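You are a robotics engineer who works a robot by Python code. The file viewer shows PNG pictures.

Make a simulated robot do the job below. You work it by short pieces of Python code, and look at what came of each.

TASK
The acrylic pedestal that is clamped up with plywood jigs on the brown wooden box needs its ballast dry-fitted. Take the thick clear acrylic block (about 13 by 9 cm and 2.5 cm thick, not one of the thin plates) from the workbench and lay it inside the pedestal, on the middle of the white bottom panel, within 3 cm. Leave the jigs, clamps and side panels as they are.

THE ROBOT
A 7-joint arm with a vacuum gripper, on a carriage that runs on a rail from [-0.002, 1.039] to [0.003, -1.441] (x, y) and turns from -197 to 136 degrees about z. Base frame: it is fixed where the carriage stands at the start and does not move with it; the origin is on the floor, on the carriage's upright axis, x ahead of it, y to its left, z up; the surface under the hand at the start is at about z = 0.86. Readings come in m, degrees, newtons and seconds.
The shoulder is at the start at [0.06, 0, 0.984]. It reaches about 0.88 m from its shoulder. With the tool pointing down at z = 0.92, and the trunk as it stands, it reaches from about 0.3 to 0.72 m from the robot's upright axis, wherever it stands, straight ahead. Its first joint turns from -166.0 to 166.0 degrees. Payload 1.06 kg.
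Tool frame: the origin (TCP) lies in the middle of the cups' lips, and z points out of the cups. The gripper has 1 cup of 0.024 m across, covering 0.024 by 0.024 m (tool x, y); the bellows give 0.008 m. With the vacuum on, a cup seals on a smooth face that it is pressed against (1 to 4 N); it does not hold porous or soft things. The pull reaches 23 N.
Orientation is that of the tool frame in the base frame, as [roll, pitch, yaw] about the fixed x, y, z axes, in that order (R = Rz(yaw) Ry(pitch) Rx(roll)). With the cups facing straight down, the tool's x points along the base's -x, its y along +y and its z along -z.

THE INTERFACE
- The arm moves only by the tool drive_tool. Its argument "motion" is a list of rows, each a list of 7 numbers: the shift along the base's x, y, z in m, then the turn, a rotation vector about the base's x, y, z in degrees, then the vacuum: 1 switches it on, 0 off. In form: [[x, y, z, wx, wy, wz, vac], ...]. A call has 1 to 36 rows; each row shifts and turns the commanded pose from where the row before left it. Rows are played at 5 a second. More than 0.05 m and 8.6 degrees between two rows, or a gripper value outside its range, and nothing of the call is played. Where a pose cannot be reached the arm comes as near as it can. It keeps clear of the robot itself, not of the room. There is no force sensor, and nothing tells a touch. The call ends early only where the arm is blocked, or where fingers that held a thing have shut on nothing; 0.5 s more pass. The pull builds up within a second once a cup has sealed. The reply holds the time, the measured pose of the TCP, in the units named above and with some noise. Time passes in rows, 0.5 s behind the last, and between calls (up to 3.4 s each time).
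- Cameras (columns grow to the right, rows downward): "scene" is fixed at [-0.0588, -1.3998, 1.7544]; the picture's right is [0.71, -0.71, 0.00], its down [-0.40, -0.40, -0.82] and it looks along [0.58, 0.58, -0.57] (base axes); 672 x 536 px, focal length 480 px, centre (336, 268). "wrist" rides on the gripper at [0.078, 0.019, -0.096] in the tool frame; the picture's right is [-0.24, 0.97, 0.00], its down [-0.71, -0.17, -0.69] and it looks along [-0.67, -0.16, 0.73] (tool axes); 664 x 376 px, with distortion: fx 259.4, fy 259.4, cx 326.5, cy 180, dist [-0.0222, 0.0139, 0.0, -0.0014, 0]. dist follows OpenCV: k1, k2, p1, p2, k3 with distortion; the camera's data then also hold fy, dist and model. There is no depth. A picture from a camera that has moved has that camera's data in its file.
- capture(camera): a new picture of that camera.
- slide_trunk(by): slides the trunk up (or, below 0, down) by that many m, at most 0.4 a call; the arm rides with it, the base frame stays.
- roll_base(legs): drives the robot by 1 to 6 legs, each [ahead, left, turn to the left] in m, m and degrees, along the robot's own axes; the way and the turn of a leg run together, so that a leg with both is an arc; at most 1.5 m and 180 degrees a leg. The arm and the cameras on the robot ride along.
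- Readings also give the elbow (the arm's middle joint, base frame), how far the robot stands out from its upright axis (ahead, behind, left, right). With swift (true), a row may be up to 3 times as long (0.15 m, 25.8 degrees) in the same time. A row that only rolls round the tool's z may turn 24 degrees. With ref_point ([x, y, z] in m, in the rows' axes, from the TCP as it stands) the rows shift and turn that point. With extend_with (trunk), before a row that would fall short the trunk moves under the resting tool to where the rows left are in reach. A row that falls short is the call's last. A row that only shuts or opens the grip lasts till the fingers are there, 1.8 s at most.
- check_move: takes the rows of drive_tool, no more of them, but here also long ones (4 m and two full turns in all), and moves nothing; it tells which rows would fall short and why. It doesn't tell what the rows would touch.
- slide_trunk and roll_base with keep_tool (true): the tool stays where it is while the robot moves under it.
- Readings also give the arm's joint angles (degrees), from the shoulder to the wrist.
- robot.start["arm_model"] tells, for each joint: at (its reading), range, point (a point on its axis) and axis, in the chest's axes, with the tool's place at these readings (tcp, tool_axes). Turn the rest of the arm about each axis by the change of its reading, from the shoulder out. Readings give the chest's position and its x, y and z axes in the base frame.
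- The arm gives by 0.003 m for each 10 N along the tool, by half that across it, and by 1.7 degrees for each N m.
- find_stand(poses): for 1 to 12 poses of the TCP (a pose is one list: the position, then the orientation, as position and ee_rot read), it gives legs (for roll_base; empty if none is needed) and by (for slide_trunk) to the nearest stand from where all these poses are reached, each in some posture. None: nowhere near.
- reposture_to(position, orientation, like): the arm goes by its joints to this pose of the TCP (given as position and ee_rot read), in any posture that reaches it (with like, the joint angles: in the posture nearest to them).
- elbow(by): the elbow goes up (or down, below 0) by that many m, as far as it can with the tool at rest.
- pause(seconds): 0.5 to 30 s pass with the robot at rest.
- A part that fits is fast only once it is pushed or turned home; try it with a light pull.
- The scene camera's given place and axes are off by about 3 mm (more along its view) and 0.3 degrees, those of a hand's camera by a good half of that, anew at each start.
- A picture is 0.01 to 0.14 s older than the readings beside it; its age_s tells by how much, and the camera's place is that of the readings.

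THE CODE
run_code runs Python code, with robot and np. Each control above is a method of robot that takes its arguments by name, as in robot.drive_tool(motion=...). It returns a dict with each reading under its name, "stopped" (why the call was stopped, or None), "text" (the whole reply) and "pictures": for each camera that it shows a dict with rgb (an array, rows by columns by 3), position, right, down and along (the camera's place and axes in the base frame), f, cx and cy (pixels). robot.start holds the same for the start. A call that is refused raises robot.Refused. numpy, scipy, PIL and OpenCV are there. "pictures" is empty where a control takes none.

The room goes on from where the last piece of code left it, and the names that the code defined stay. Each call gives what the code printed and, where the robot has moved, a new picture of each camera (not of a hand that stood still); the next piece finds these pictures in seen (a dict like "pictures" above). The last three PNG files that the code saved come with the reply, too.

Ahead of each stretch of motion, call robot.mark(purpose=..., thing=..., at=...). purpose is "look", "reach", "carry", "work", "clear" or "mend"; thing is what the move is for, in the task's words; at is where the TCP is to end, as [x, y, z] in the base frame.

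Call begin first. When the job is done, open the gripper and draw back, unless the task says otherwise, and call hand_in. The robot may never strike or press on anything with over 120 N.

Request:
begin()

```text
The code runs in /workdir/runs/start0.
time_s: 0.0
position: [0.4725, 0.144, 1.149]
ee_rot: [-180.0, 0.1, -180.0]
joint angles: [-3.3, 9.7, 18.7, 79.9, -3.1, 90.9, 21.7]
elbow: [0.148, 0.0184, 1.306]
trunk travel left (down, up): [-0.391, 0.199]
robot x, y, heading: [-0.0007, -0.0, 0.1]
stands out: [0.522, 0.223, 1.249, 1.652]
chest position: [0.0001, 0.0007, 0.984]
chest axes: [[1.0, 0.0, 0.0], [0.0, 1.0, 0.0], [0.0, 0.0, 1.0]]
at 0 s; pictures: scene, wrist
```

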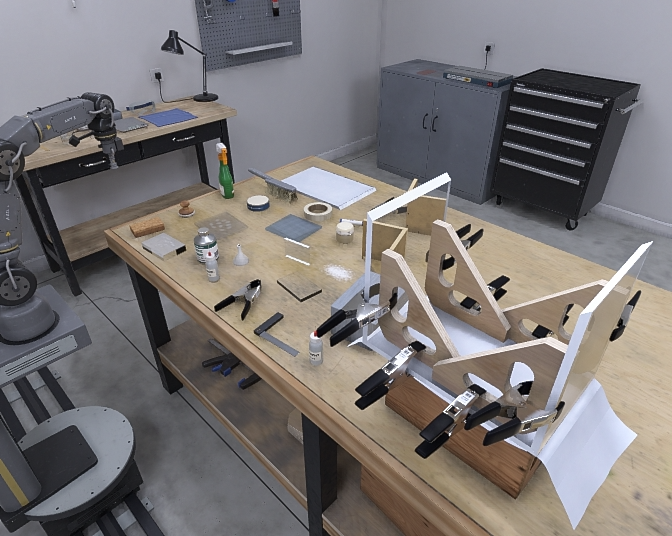

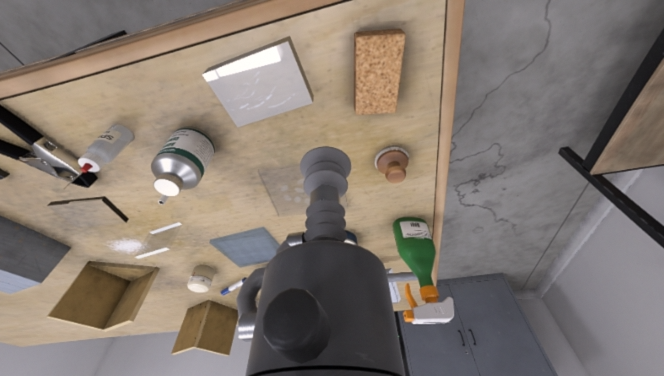

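```python
from PIL import Image
import cv2, os
S=robot.start
print({k:v for k,v in S.items() if k not in('pictures',)})
for c,p in S['pictures'].items():
    print(c,{k:v for k,v in p.items() if k!='rgb'})
def crop(p,box,scale,name):
    im=Image.fromarray(np.asarray(p['rgb']).astype(np.uint8)).crop(box)
    im=im.resize((int(im.width*scale),int(im.height*scale)),Image.BICUBIC); im.save(name)
sc=S['pictures']['scene']; wr=S['pictures']['wrist']
crop(sc,(110,180,270,300),7,'a.png')
crop(sc,(300,150,672,536),3,'b.png')
crop(wr,(180,10,420,230),5,'c.png')
```

```text
{'stopped': None, 'text': 'time_s: 0.0\nposition: [0.4725, 0.144, 1.149]\nee_rot: [-180.0, 0.1, -180.0]\njoint angles: [-3.3, 9.7, 18.7, 79.9, -3.1, 90.9, 21.7]\nelbow: [0.148, 0.0184, 1.306]\ntrunk travel left (down, up): [-0.391, 0.199]\nrobot x, y, heading: [-0.0007, -0.0, 0.1]\nstands out: [0.522, 0.223, 1.249, 1.652]\nchest position: [0.0001, 0.0007, 0.984]\nchest axes: [[1.0, 0.0, 0.0], [0.0, 1.0, 0.0], [0.0, 0.0, 1.0]]', 'time_s': 0.0, 'position': [0.4725, 0.144, 1.149], 'ee_rot': [-180.0, 0.1, -180.0], 'joint angles': [-3.3, 9.7, 18.7, 79.9, -3.1, 90.9, 21.7], 'elbow': [0.148, 0.0184, 1.306], 'trunk travel left (down, up)': [-0.391, 0.199], 'robot x, y, heading': [-0.0007, -0.0, 0.1], 'stands out': [0.522, 0.223, 1.249, 1.652], 'chest position': [0.0001, 0.0007, 0.984], 'chest axes': [[1.0, 0.0, 0.0], [0.0, 1.0, 0.0], [0.0, 0.0, 1.0]], 'arm_model': {'at': [-3.3, 9.71, 18.7, 79.9, -3.11, 90.89, 21.71], 'range': [[-164.0, 164.0], [-84.0, 118.0], [-147.0, 147.0], [2.0, 147.0], [-164.0, 164.0], [-115.0, 115.0], [-172.0, 172.0]], 'point': [[0.06, 0.0, -0.1637], [0.06, 0.0, 0.0], [0.0767, 0.001, 0.098], [0.1496, 0.017, 0.3207], [0.2532, 0.0561, 0.3594], [0.4728, 0.1435, 0.363], [0.4728, 0.1435, 0.293]], 'axis':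 [[0.0, 0.0, -1.0], [-0.0575, 0.9983, 0.0], [0.1685, 0.0097, 0.9857], [-0.37, 0.9274, 0.0541], [0.929, 0.3697, 0.0156], [-0.3698, 0.9291, -0.0001], [0.0001, -0.0001, -1.0]], 'slides': [False, False, False, False, False, False, False], 'tcp': [0.4728, 0.1435, 0.165], 'tool_axes': [[-1.0, 0.0001, -0.0001], [0.0001, 1.0, -0.0001], [0.0001, -0.0001, -1.0]]}}
scene {'position': array([-0.0588, -1.3998,  1.7544]), 'right': array([ 0.7062, -0.708 ,  0.    ]), 'down': array([-0.4014, -0.4004, -0.8238]), 'along': array([ 0.5832,  0.5817, -0.5669]), 'f': 480.2, 'cx': 336.0, 'cy': 268.0, 'age_s': 0.139}
wrist {'position': array([0.3938, 0.1624, 1.2447]), 'right': array([ 2.352e-01,  9.719e-01, -1.000e-04]), 'down': array([ 0.7078, -0.1712,  0.6853]), 'along': array([ 0.6661, -0.1613, -0.7282]), 'f': 259.4, 'cx': 326.5, 'cy': 180.0, 'fy': 259.4, 'dist': array([-0.0222,  0.0139,  0.    , -0.0014,  0.    ]), 'model': 'radial', 'age_s': 0.117}
at 0 s; pictures: a.png, b.png, c.png
```

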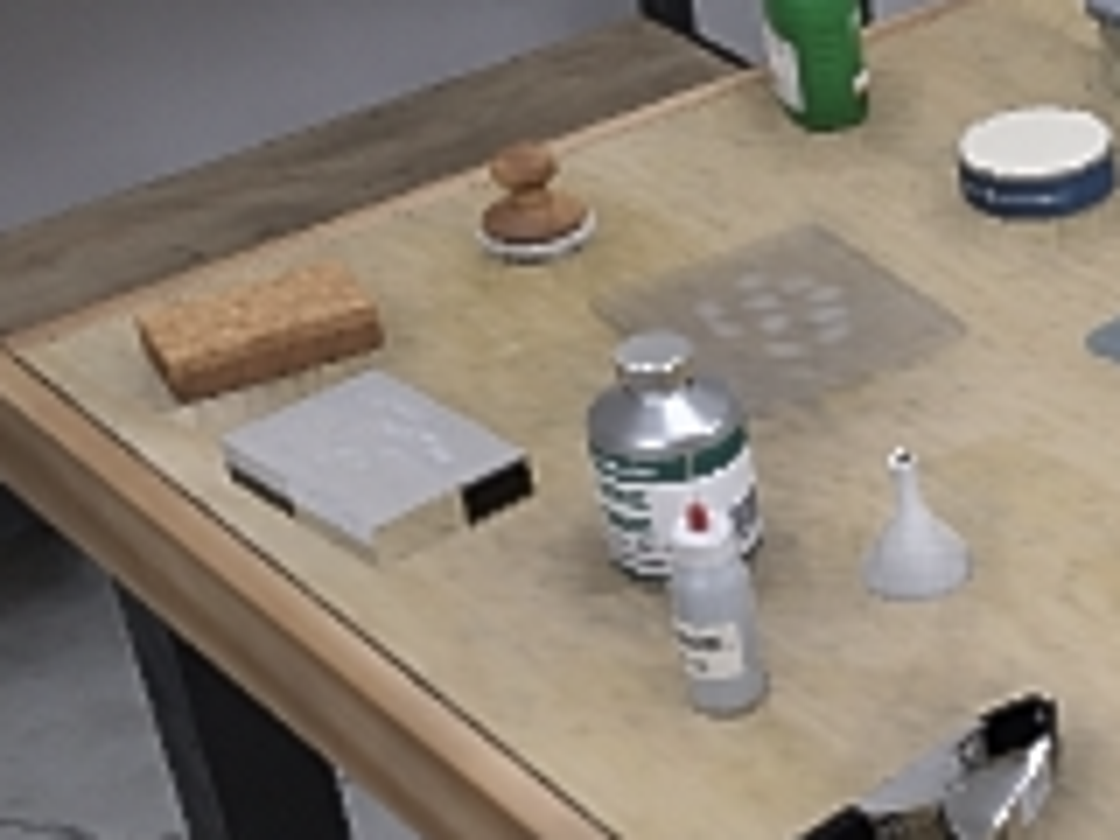

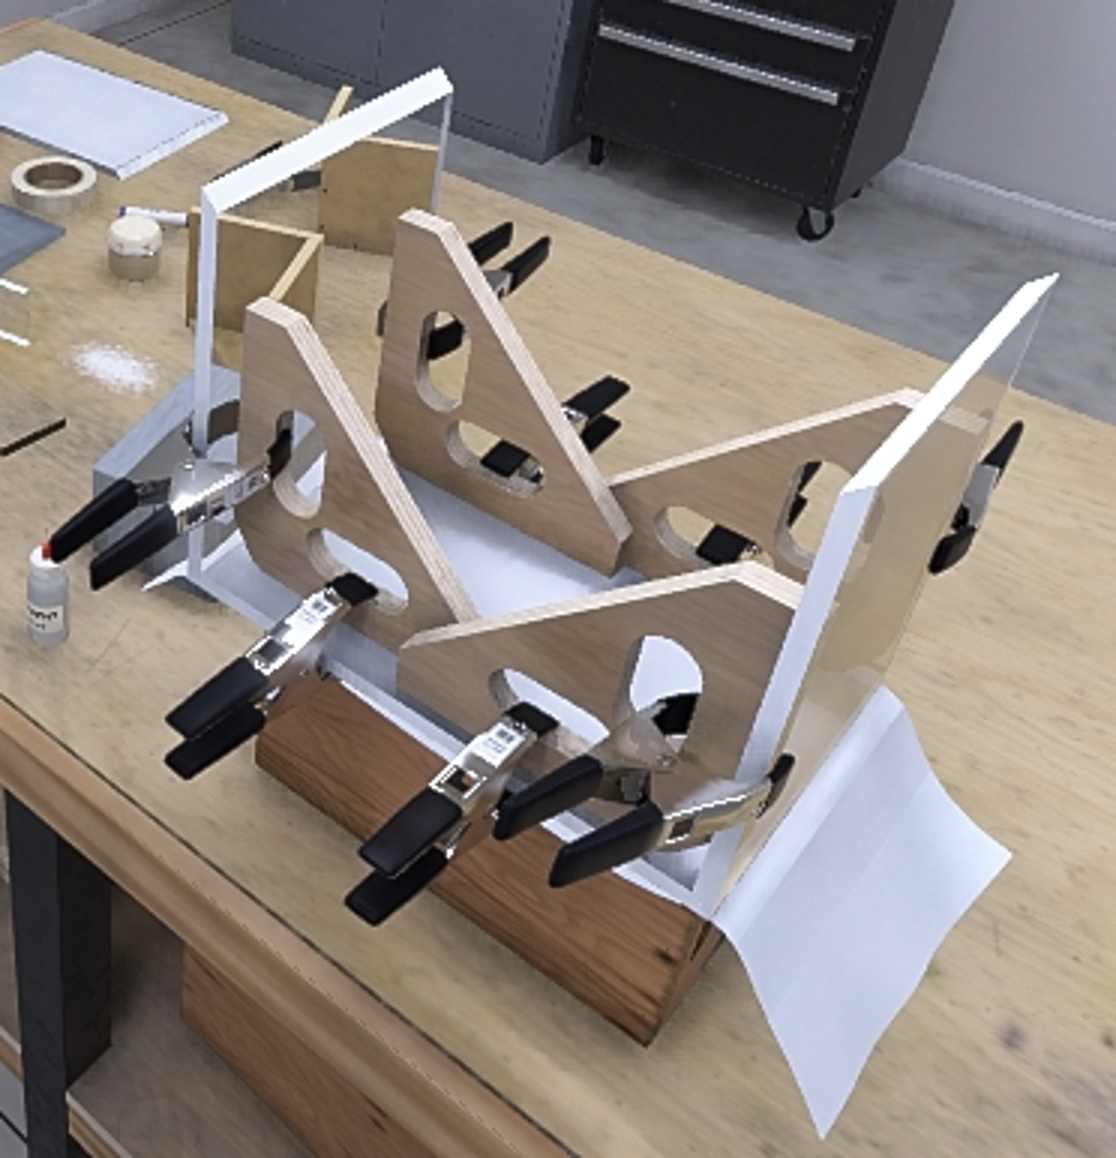

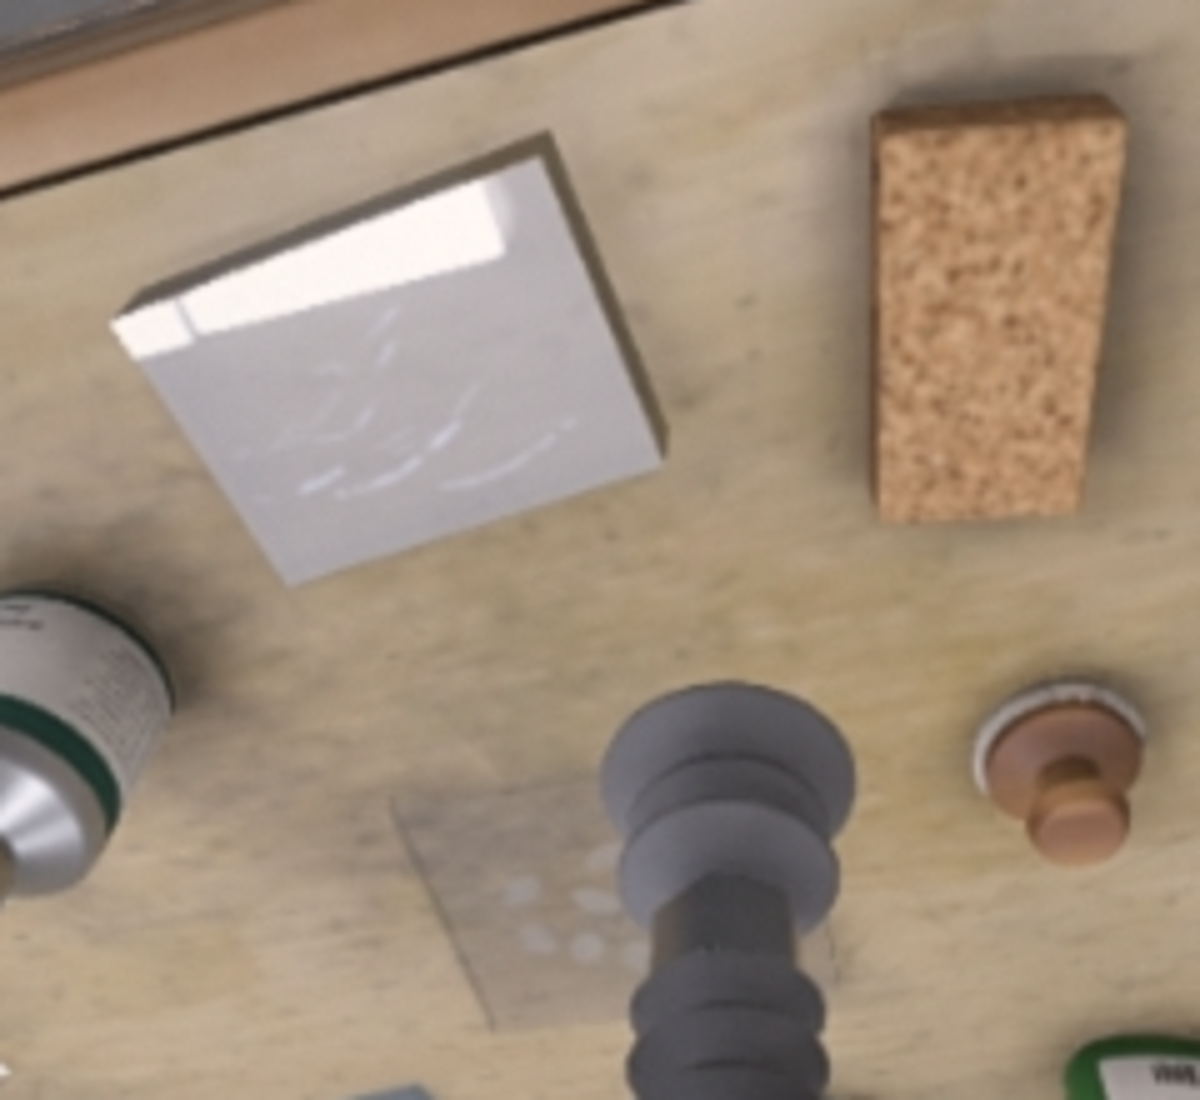

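```python
def ray(p,uv):
    u,v=uv
    if 'dist' in p:
        K=np.array([[p['f'],0,p['cx']],[0,p['fy'],p['cy']],[0,0,1.]])
        x,y=cv2.undistortPoints(np.array([[[u,v]]],float),K,np.array(p['dist'],float))[0,0]
    else:
        x=(u-p['cx'])/p['f'];y=(v-p['cy'])/p['f']
    d=x*np.array(p['right'])+y*np.array(p['down'])+np.array(p['along'])
    return np.array(p['position']),d/np.linalg.norm(d)
def onz(p,uv,z):
    o,d=ray(p,uv);return o+d*(z-o[2])/d[2]
def tri(obs):
    A=np.zeros((3,3));b=np.zeros(3);rs=[]
    for p,uv in obs:
        o,d=ray(p,uv);M=np.eye(3)-np.outer(d,d);A+=M;b+=M@o;rs.append((o,M))
    X=np.linalg.solve(A,b)
    return X,[round(float(np.linalg.norm(M@(X-o))),4) for o,M in rs]
def proj(p,X):
    X=np.atleast_2d(X)-np.array(p['position'])
    c=np.stack([X@np.array(p[k]) for k in('right','down','along')],1)
    K=np.array([[p['f'],0,p['cx']],[0,p.get('fy',p['f']),p['cy']],[0,0,1.]])
    return cv2.projectPoints(c,np.zeros(3),np.zeros(3),K,np.array(p.get('dist',np.zeros(5)),float))[0][:,0]
def uc(pt,o,s): return (o[0]+pt[0]/s-0.5,o[1]+pt[1]/s-0.5)
np.set_printoptions(precision=4,suppress=True)
sp=[(368,543),(222,440),(378,369),(528,453)]
wp=[(110,323),(540,155),(663,462),(292,585)]
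for off in (0,0.5):
    C=[]
    for a,b in zip(sp,wp):
        X,r=tri([(sc,np.add(uc(a,(110,180),7),off)),(wr,np.add(uc(b,(180,10),5),off))]);C.append(X);print(X,r)
    C=np.array(C);print(C.mean(0),[np.linalg.norm(C[i]-C[(i+1)%4]) for i in range(4)])
for z in (0.88,0.885,0.89):
    C=np.array([onz(wr,uc(b,(180,10),5),z) for b in wp]);print(z,C.mean(0),[np.linalg.norm(C[i]-C[(i+1)%4]) for i in range(4)])
crop(sc,(240,195,380,315),8,'a.png')
crop(wr,(0,150,300,376),4,'c.png')
```

```text
[ 0.4851 -0.0411  0.8763] [0.0042, 0.0042]
[0.4752 0.091  0.8789] [0.0012, 0.0012]
[0.5642 0.0988 0.8799] [0.001, 0.001]
[ 0.5761 -0.0291  0.8802] [0.0016, 0.0016]
[0.5251 0.0299 0.8788] [np.float64(0.13248053670140314), np.float64(0.08934868267663552), np.float64(0.12842245843337266), np.float64(0.09186451204499112)]
[ 0.4862 -0.0418  0.8742] [0.0044, 0.0044]
[0.4764 0.091  0.8764] [0.0012, 0.0012]
[0.566  0.0989 0.8773] [0.0014, 0.0014]
[ 0.5777 -0.0297  0.8782] [0.0021, 0.0021]
[0.5266 0.0296 0.8765] [np.float64(0.13317033438968445), np.float64(0.08989257968436283), np.float64(0.12910903893919257), np.float64(0.09232947203309903)]
0.88 [0.5269 0.0298 0.88  ] [np.float64(0.13193778596453243), np.float64(0.08946132323497283), np.float64(0.12901347829186474), np.float64(0.09024936732366175)]
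0.885 [0.5251 0.0317 0.885 ] [np.float64(0.13012893230447578), np.float64(0.08823481756956332), np.float64(0.1272447165933198), np.float64(0.08901205765374576)]
0.89 [0.5233 0.0335 0.89  ] [np.float64(0.1283200786444191), np.float64(0.08700831190415374), np.float64(0.12547595489477495), np.float64(0.08777474798383006)]
at 0 s; pictures: a.png, c.png
```

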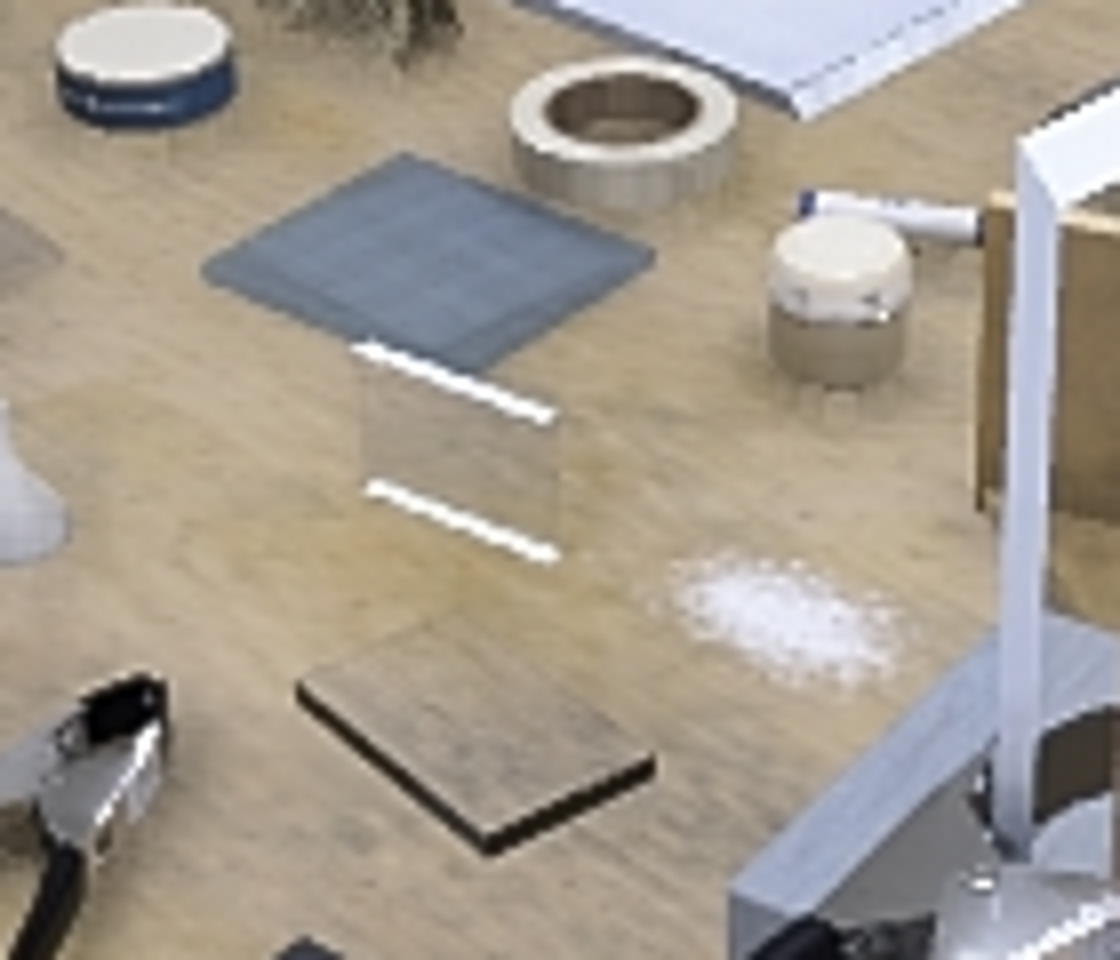

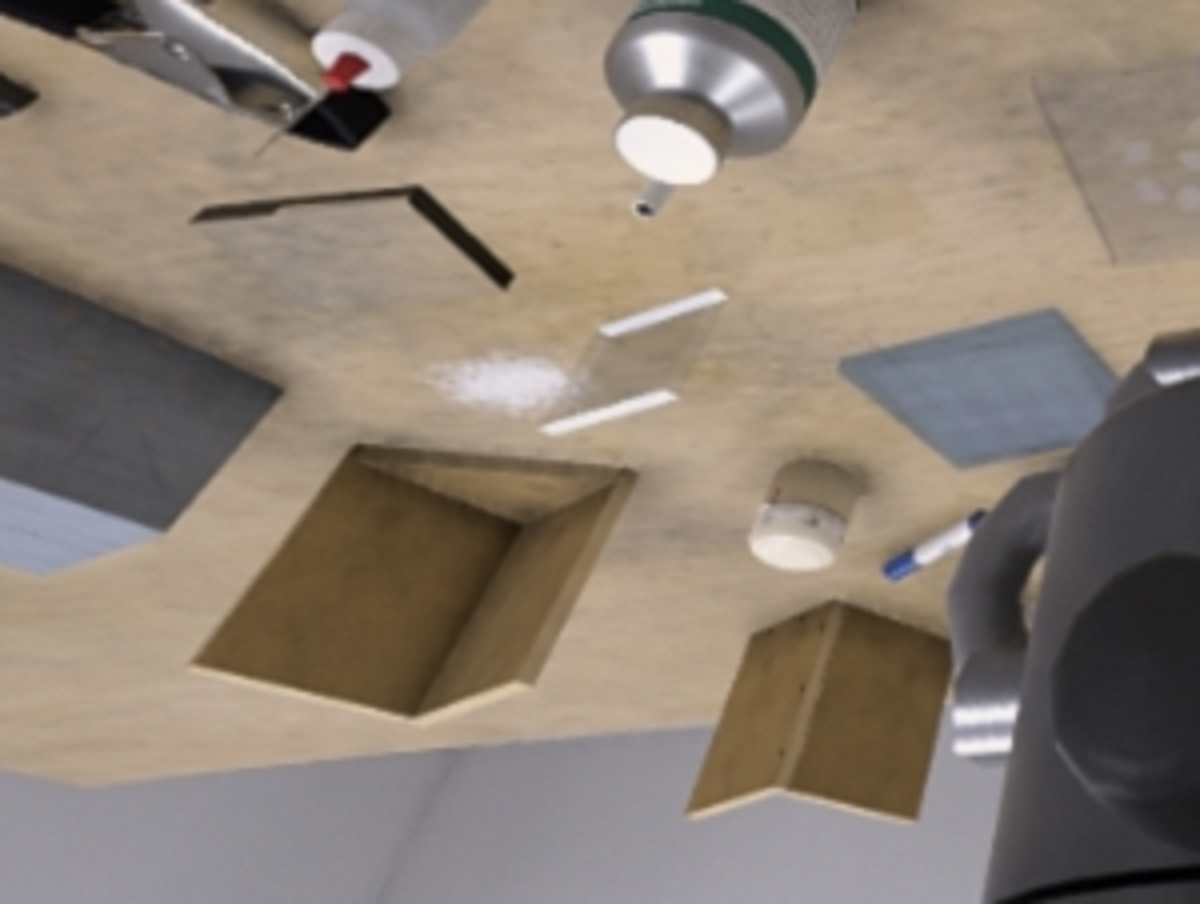

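```python
def avg(cam,n=6):
    ps=[robot.capture(camera=cam)['pictures'][cam] for i in range(n)]
    p=dict(ps[-1]);p['rgb']=np.mean([np.asarray(q['rgb'],float) for q in ps],0)
    for k in('position','right','down','along'): p[k]=np.mean([q[k] for q in ps],0)
    return p
sc=avg('scene')
crop(sc,(310,160,490,380),6,'a.png')
crop(sc,(450,320,650,536),6,'b.png')
crop(sc,(480,225,672,400),6,'c.png')
```

```text
at 0 s; pictures: a.png, b.png, c.png
```

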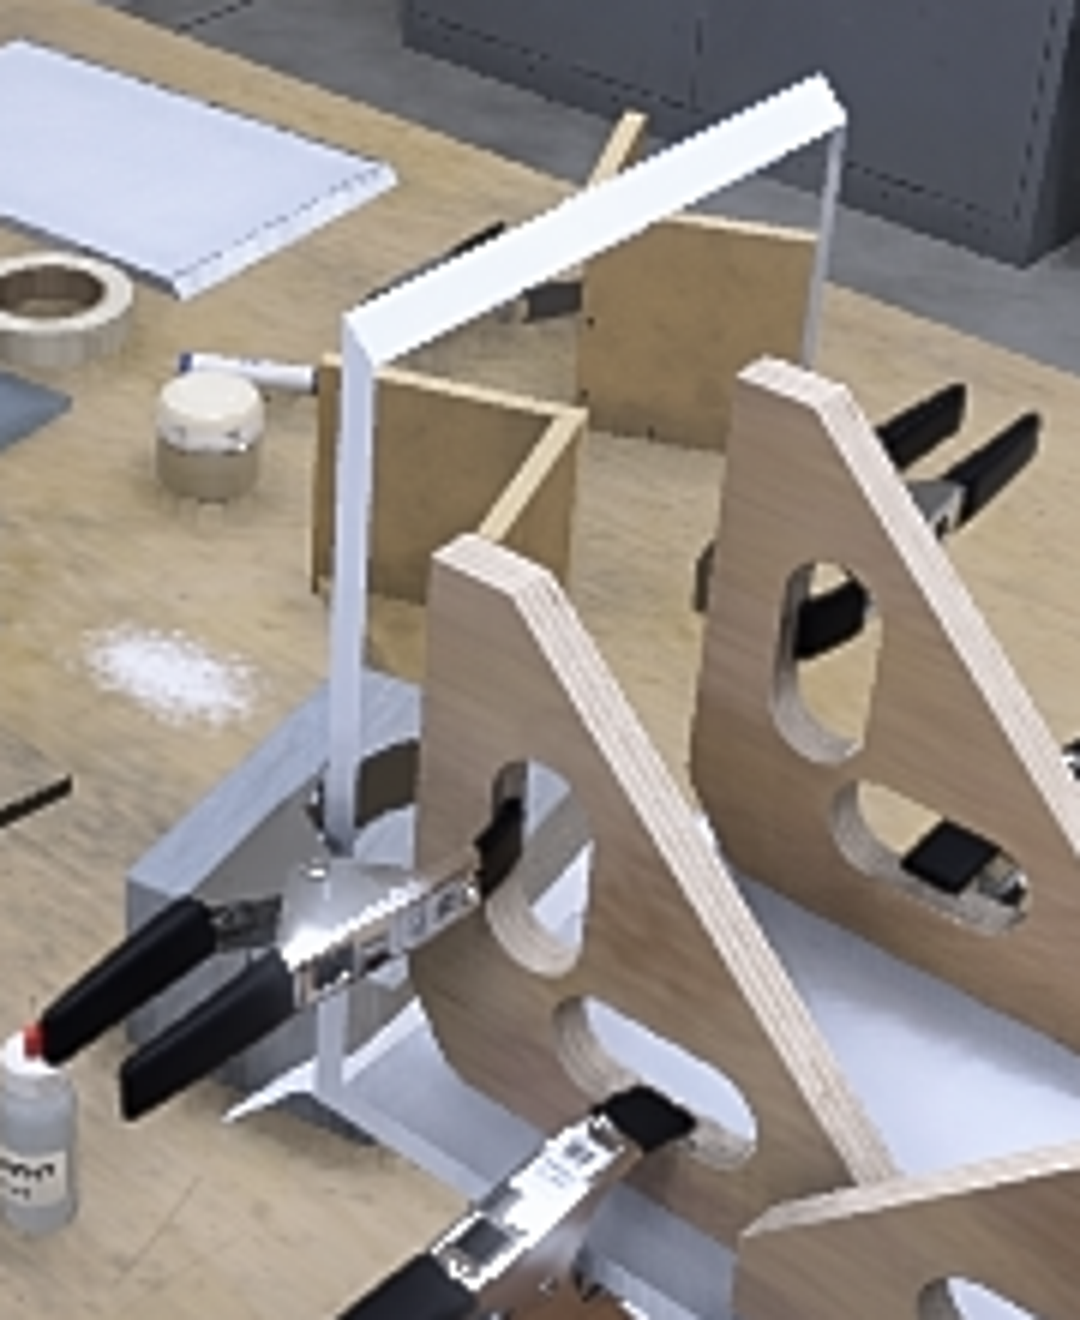

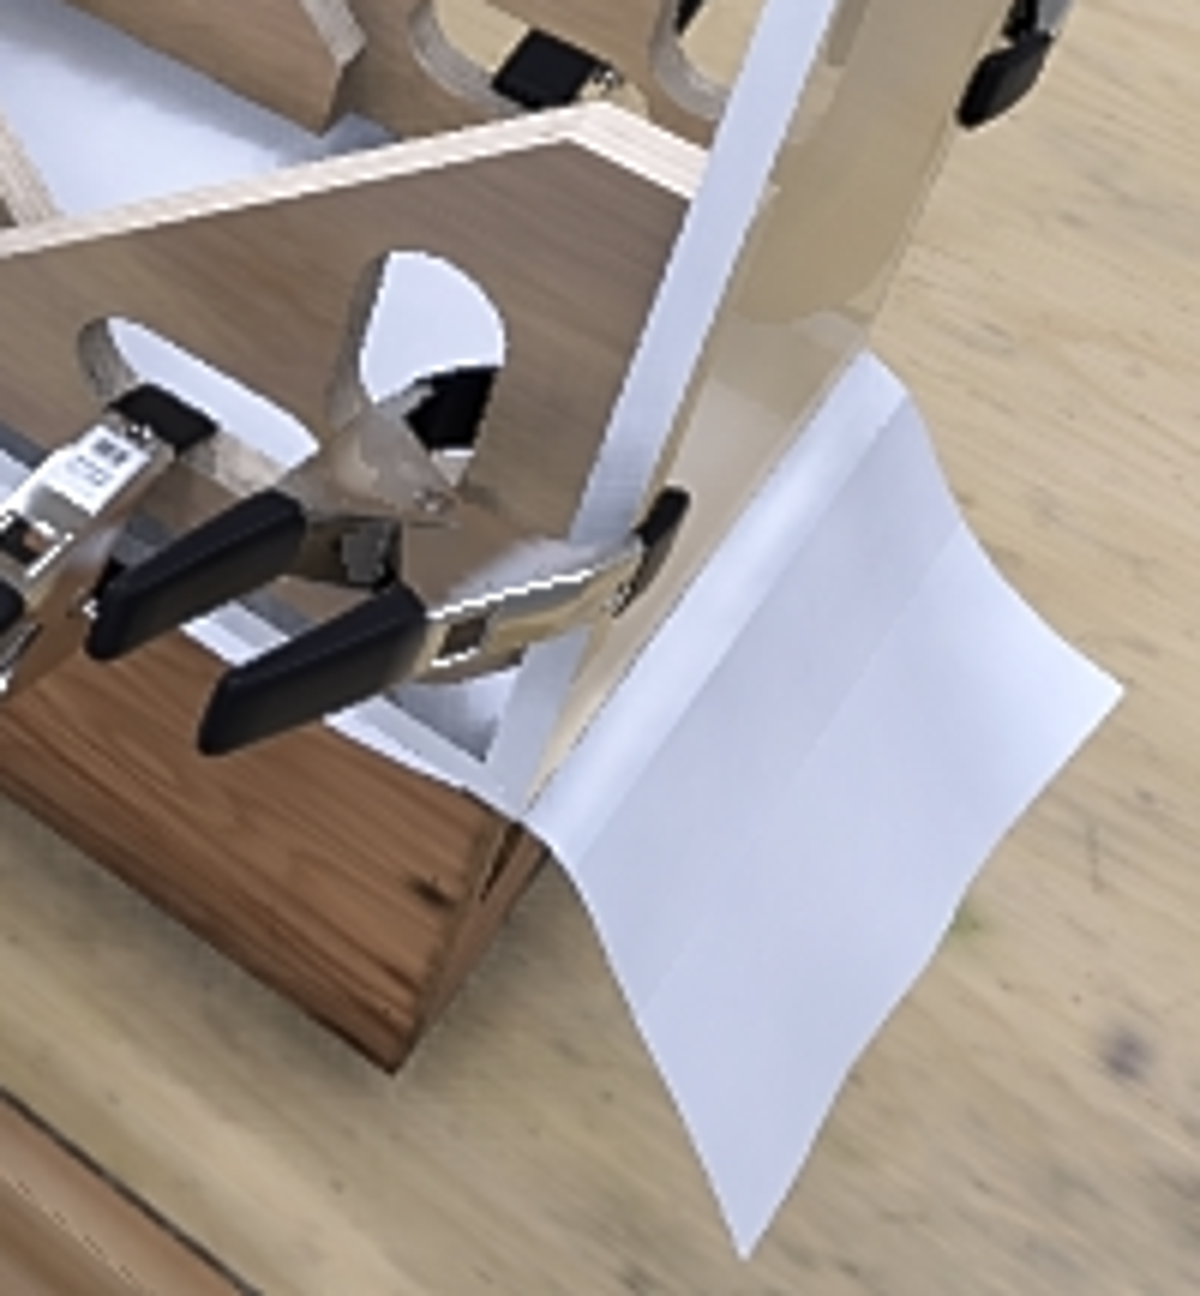

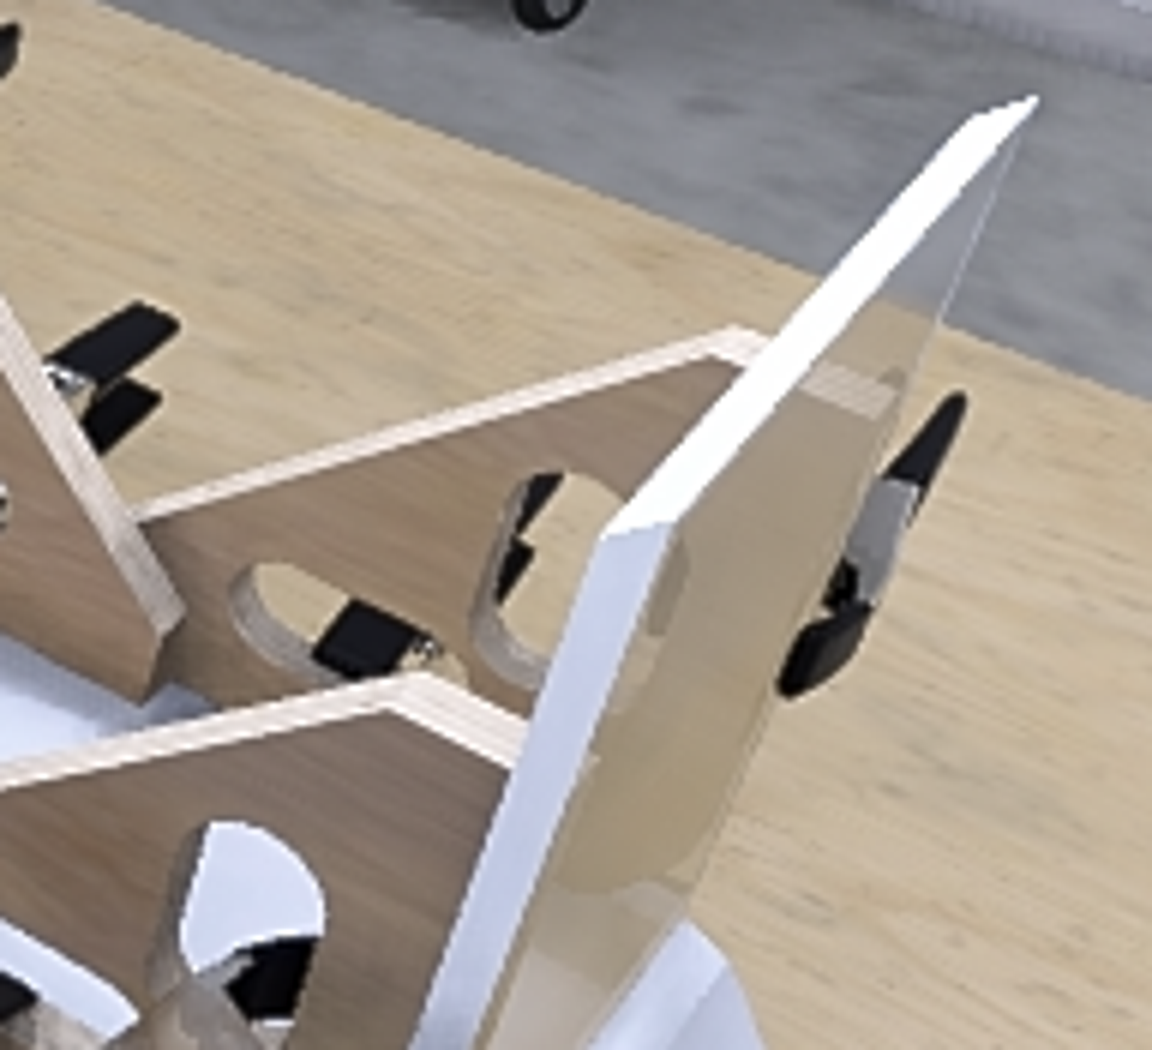

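```python
from scipy.optimize import least_squares
A=lambda p:uc(p,(310,160),6);B=lambda p:uc(p,(450,320),6);Cc=lambda p:uc(p,(480,225),6)
b0=onz(sc,B((395,1075)),0.855);print('box corner',b0)
b1=onz(sc,uc((256,762),(300,150),3),0.855);print('box corner2',b1)
for z in(0.95,0.97,0.98,0.99,1.0): print(z,onz(sc,B((505,820)),z), (proj(sc,[b0[0],b0[1],z])[0]+.5-[450,320])*6)
obs={(-1,1,0):A((315,1090)),(-1,1,1):A((343,317)),(1,1,1):A((822,72)),(-1,-1,0):B((525,820)),(-1,-1,1):Cc((675,522)),(1,-1,1):Cc((1040,95)),(1,-1,0):B((868,345))}
def model(q,z0,k):
    cx,cy,th,w,l,h=q;c,s=np.cos(th),np.sin(th);a,b=k[0]*w/2,k[1]*l/2
    return np.array([cx+c*a-s*b,cy+s*a+c*b,z0+k[2]*h])
for z0 in(0.96,0.98,1.0):
    r=least_squares(lambda q:np.concatenate([proj(sc,model(q,z0,k))[0]-v for k,v in obs.items()]),[0.65,-0.9,0,0.3,0.45,0.3])
    print(z0,r.x,np.degrees(r.x[2]),np.abs(r.fun).max())
    for n,p in dict(farjig_end=B((325,135)),farjig=A((745,875)),nearjig=A((465,1085)),nearjig2=uc((398,692),(300,150),3),farjig2=B((358,112))).items(): print('  ',n,onz(sc,p,z0+0.012))
```

```text
box corner [ 0.5524 -1.283   0.855 ]
box corner2 [ 0.5508 -0.9534  0.855 ]
0.95 [ 0.5891 -1.2792  0.95  ] [461.0008 903.8705]
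0.97 [ 0.573  -1.2822  0.97  ] [475.9004 865.0692]
0.98 [ 0.5649 -1.2837  0.98  ] [483.4969 845.2864]
0.99 [ 0.5569 -1.2852  0.99  ] [491.1938 825.2421]
1.0 [ 0.5488 -1.2867  1.    ] [498.9932 804.9311]
0.96 [ 0.722  -1.0644  0.0045  0.2768  0.4372  0.3477] 0.2549671957892023 0.9400716032513401
   farjig_end [ 0.8071 -1.0922  0.972 ]
   farjig [ 0.8038 -0.8956  0.972 ]
   nearjig [ 0.618  -0.8946  0.972 ]
   nearjig2 [ 0.5912 -1.0429  0.972 ]
   farjig2 [ 0.8283 -1.0948  0.972 ]
0.98 [ 0.7023 -1.0729  0.0045  0.2698  0.4262  0.339 ] 0.2549672057981414 0.9400715746310198
   farjig_end [ 0.785  -1.1001  0.992 ]
   farjig [ 0.7818 -0.9085  0.992 ]
   nearjig [ 0.6007 -0.9075  0.992 ]
   nearjig2 [ 0.5746 -1.052   0.992 ]
   farjig2 [ 0.8056 -1.1026  0.992 ]
1.0 [ 0.6826 -1.0813  0.0045  0.2628  0.4152  0.3302] 0.254967190342243 0.9400716360245269
   farjig_end [ 0.7629 -1.1079  1.012 ]
   farjig [ 0.7597 -0.9214  1.012 ]
   nearjig [ 0.5834 -0.9204  1.012 ]
   nearjig2 [ 0.558  -1.0611  1.012 ]
   farjig2 [ 0.7829 -1.1104  1.012 ]
at 0 s; pictures: none, as the robot has not moved
```

```python
crop(sc,(50,80,160,180),10,'a.png')
crop(sc,(0,80,200,536),2.5,'b.png')
crop(sc,(370,230,600,450),5,'c.png')
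print((proj(sc,[S['position'],wr['position'],[0.4728,0.1435,1.347]])+.5-[50,80])*10)
def onx(p,uv,x):
    o,d=ray(p,uv);return o+d*(x-o[0])/d[0]
for n,p,x in [('near1 top',A((435,555)),.583),('near1 top2',A((515,597)),.583),('near1 low',A((860,1185)),.583),('near2 tip',A((742,1235)),.558),('near2 top',B((565,140)),.558),('far1 top',A((738,377)),.76),('far1 top2',A((815,408)),.76),('far1 tip',Cc((160,637)),.762),('far2 top',Cc((712,358)),.783)]:
    print(n,onx(sc,p,x))
```

```text
[[642.7436 855.0783]
 [281.3572 612.6216]
 [471.0773 230.4914]]
near1 top [ 0.583  -0.8904  1.2332]
near1 top2 [ 0.583  -0.9249  1.2324]
near1 low [ 0.583  -1.0837  1.0759]
near2 tip [ 0.558  -1.058   1.0523]
near2 top [ 0.558  -1.2407  1.2352]
far1 top [ 0.76   -0.8876  1.2303]
far1 top2 [ 0.76   -0.9216  1.2308]
far1 tip [ 0.762  -1.1071  1.0457]
far2 top [ 0.783  -1.2397  1.2304]
at 0 s; pictures: a.png, b.png, c.png
```

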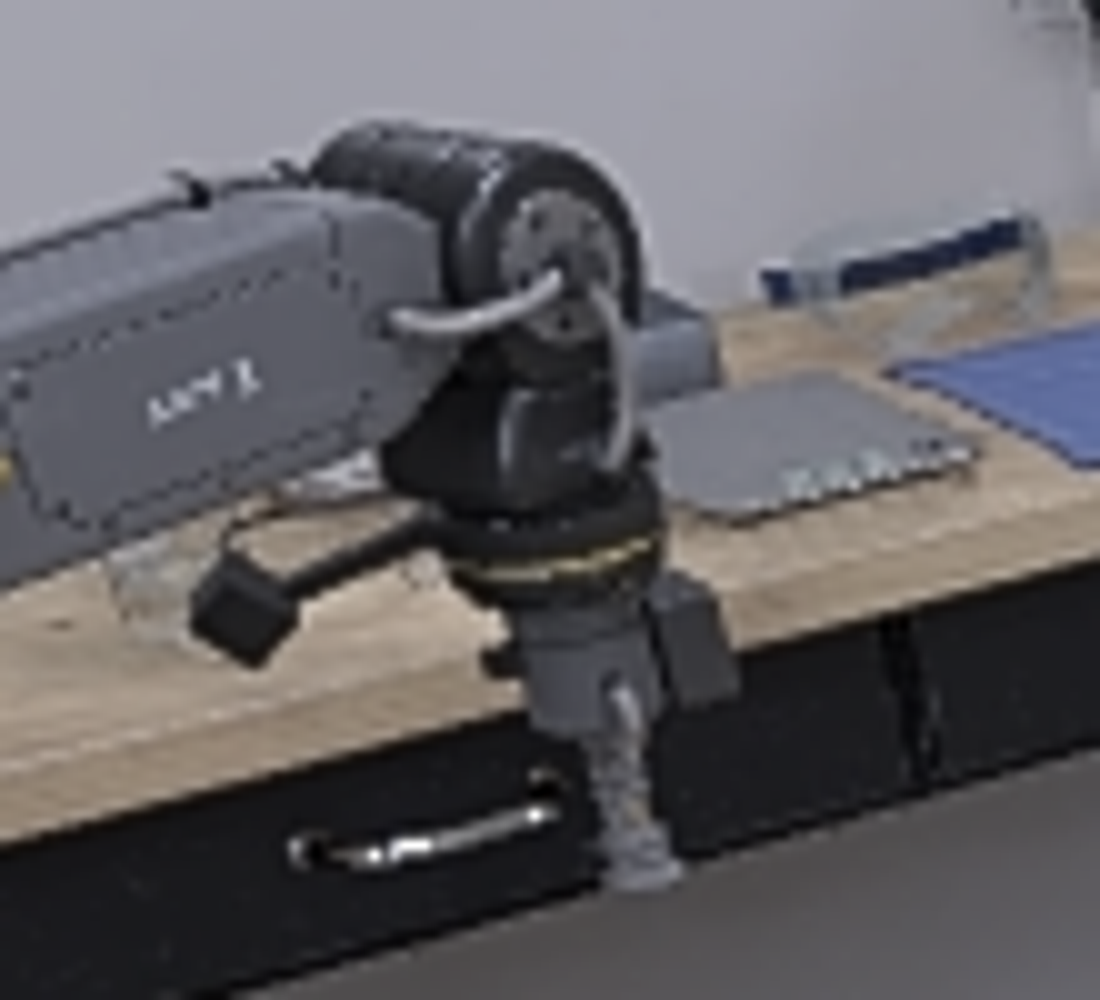

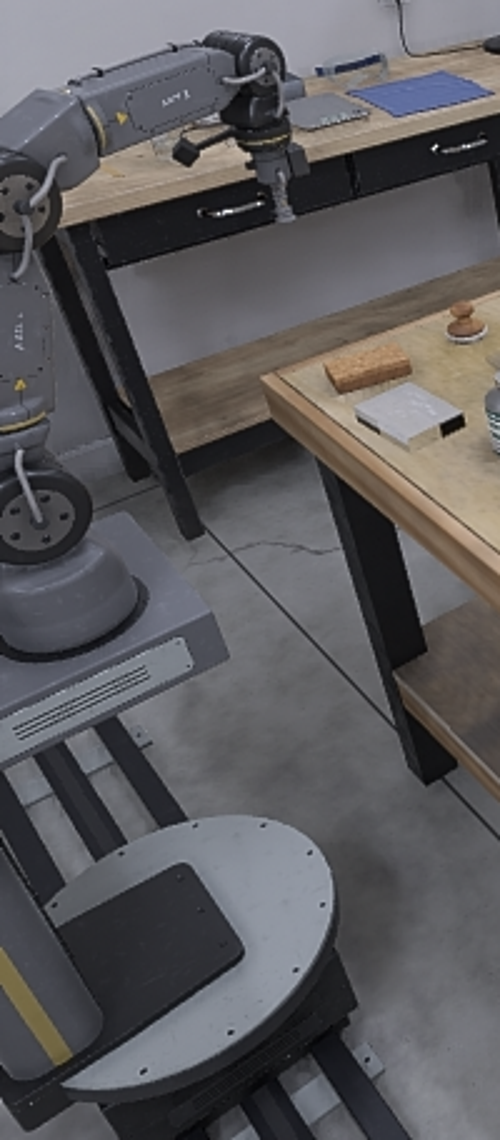

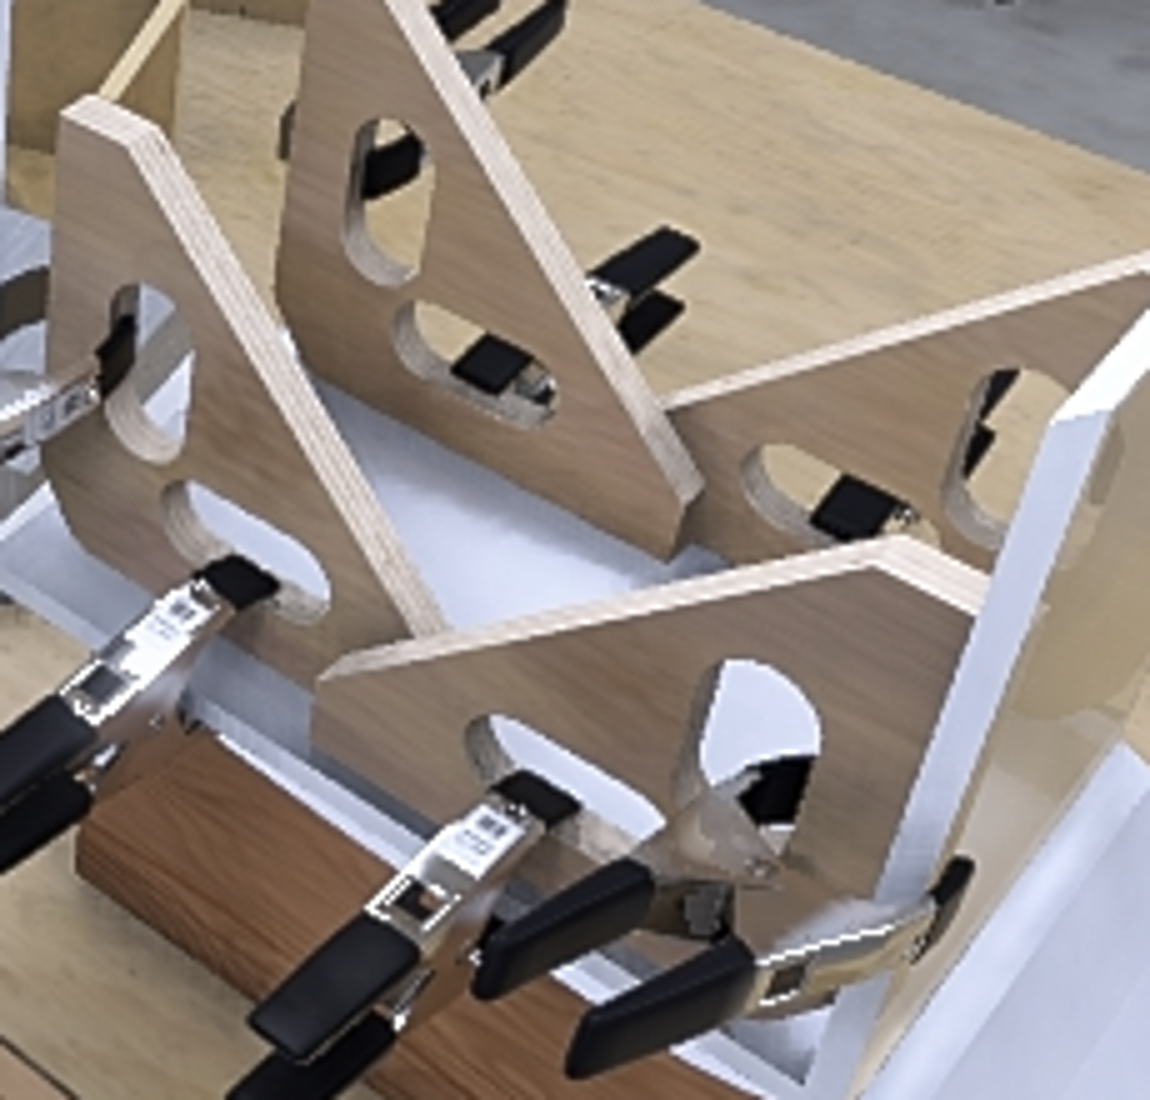

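```python
from scipy.spatial.transform import Rotation as R
wr=avg('wrist',4)
def ease(n):
    t=np.linspace(0,1,n+1);return t*t*(3-2*t)
def bez(P,s):
    P=[np.array(p,float) for p in P]
    while len(P)>1: P=[(1-s)*a+s*b for a,b in zip(P[:-1],P[1:])]
    return P[0]
def rows(P,n,yaw,vac):
    s=ease(n);X=np.array([bez(P,u) for u in s])
    return [[*map(float,X[i+1]-X[i]),0,0,float(yaw*(s[i+1]-s[i])),vac] for i in range(n)]
p0=np.array([0.4727,0.1437,1.149]);p1=np.array([0.5263,0.030,0.93])
m=rows([p0,[0.5263,0.03,1.06],p1],14,-72,0)
print(robot.check_move(motion=m)['text'])
robot.mark(purpose='reach',thing='thick clear acrylic block',at=[0.5263,0.030,0.876])
r=robot.drive_tool(motion=m);print(r['text'])
```

```text
every row is in reach
time_s: 3.2
position: [0.5287, 0.0296, 0.9291]
ee_rot: [-179.9, 0.0, 107.8]
joint angles: [-0.7, 21.0, 3.6, 100.8, -1.5, 58.4, 77.0]
elbow: [0.2151, 0.0048, 1.2795]
joints allow a turn about the tool's z of: [100.0, -290.0]
trunk travel left (down, up): [-0.391, 0.199]
robot x, y, heading: [-0.0007, -0.0, 0.1]
stands out: [0.573, 0.223, 1.249, 1.652]
chest position: [0.0002, 0.0007, 0.984]
chest axes: [[1.0, 0.0, -0.0001], [0.0, 1.0, 0.0], [0.0001, 0.0, 1.0]]
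at 3 s; pictures: scene, wrist
```

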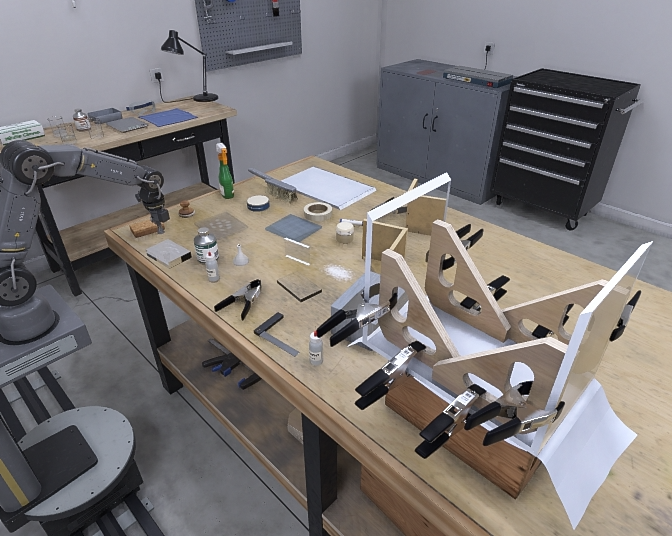

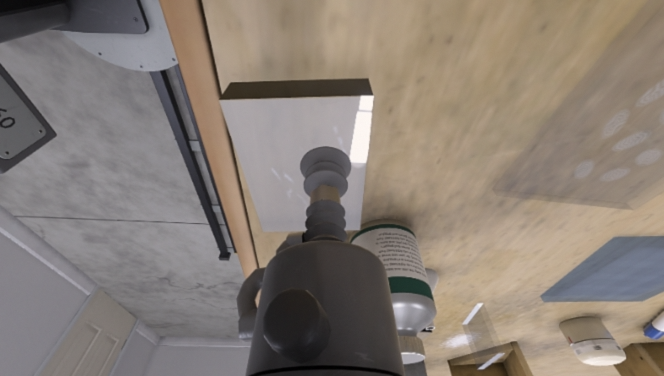

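```python
sc0,wr0=sc,wr
sc1=avg('scene');wr1=avg('wrist',4)
print({k:v for k,v in wr1.items() if k!='rgb'})
crop(sc1,(110,180,270,300),7,'a.png')
crop(wr1,(190,50,450,290),4.5,'b.png')
d=np.abs(sc1['rgb']-sc0['rgb']).max(2);Image.fromarray(np.clip(d*4,0,255).astype(np.uint8)).resize((1344,1072)).save('c.png')
print(robot.capture(camera='wrist')['text'])
```

```text
{'position': array([0.5202, 0.1095, 1.0274]), 'right': array([ 0.9973,  0.0739, -0.0001]), 'down': array([ 0.0538, -0.7257,  0.6859]), 'along': array([ 0.0505, -0.684 , -0.7276]), 'f': 259.4, 'cx': 326.5, 'cy': 180.0, 'fy': 259.4, 'dist': array([-0.0222,  0.0139,  0.    , -0.0014,  0.    ]), 'model': 'radial', 'age_s': 0.111}
taken
at 4 s; pictures: a.png, b.png, c.png
```

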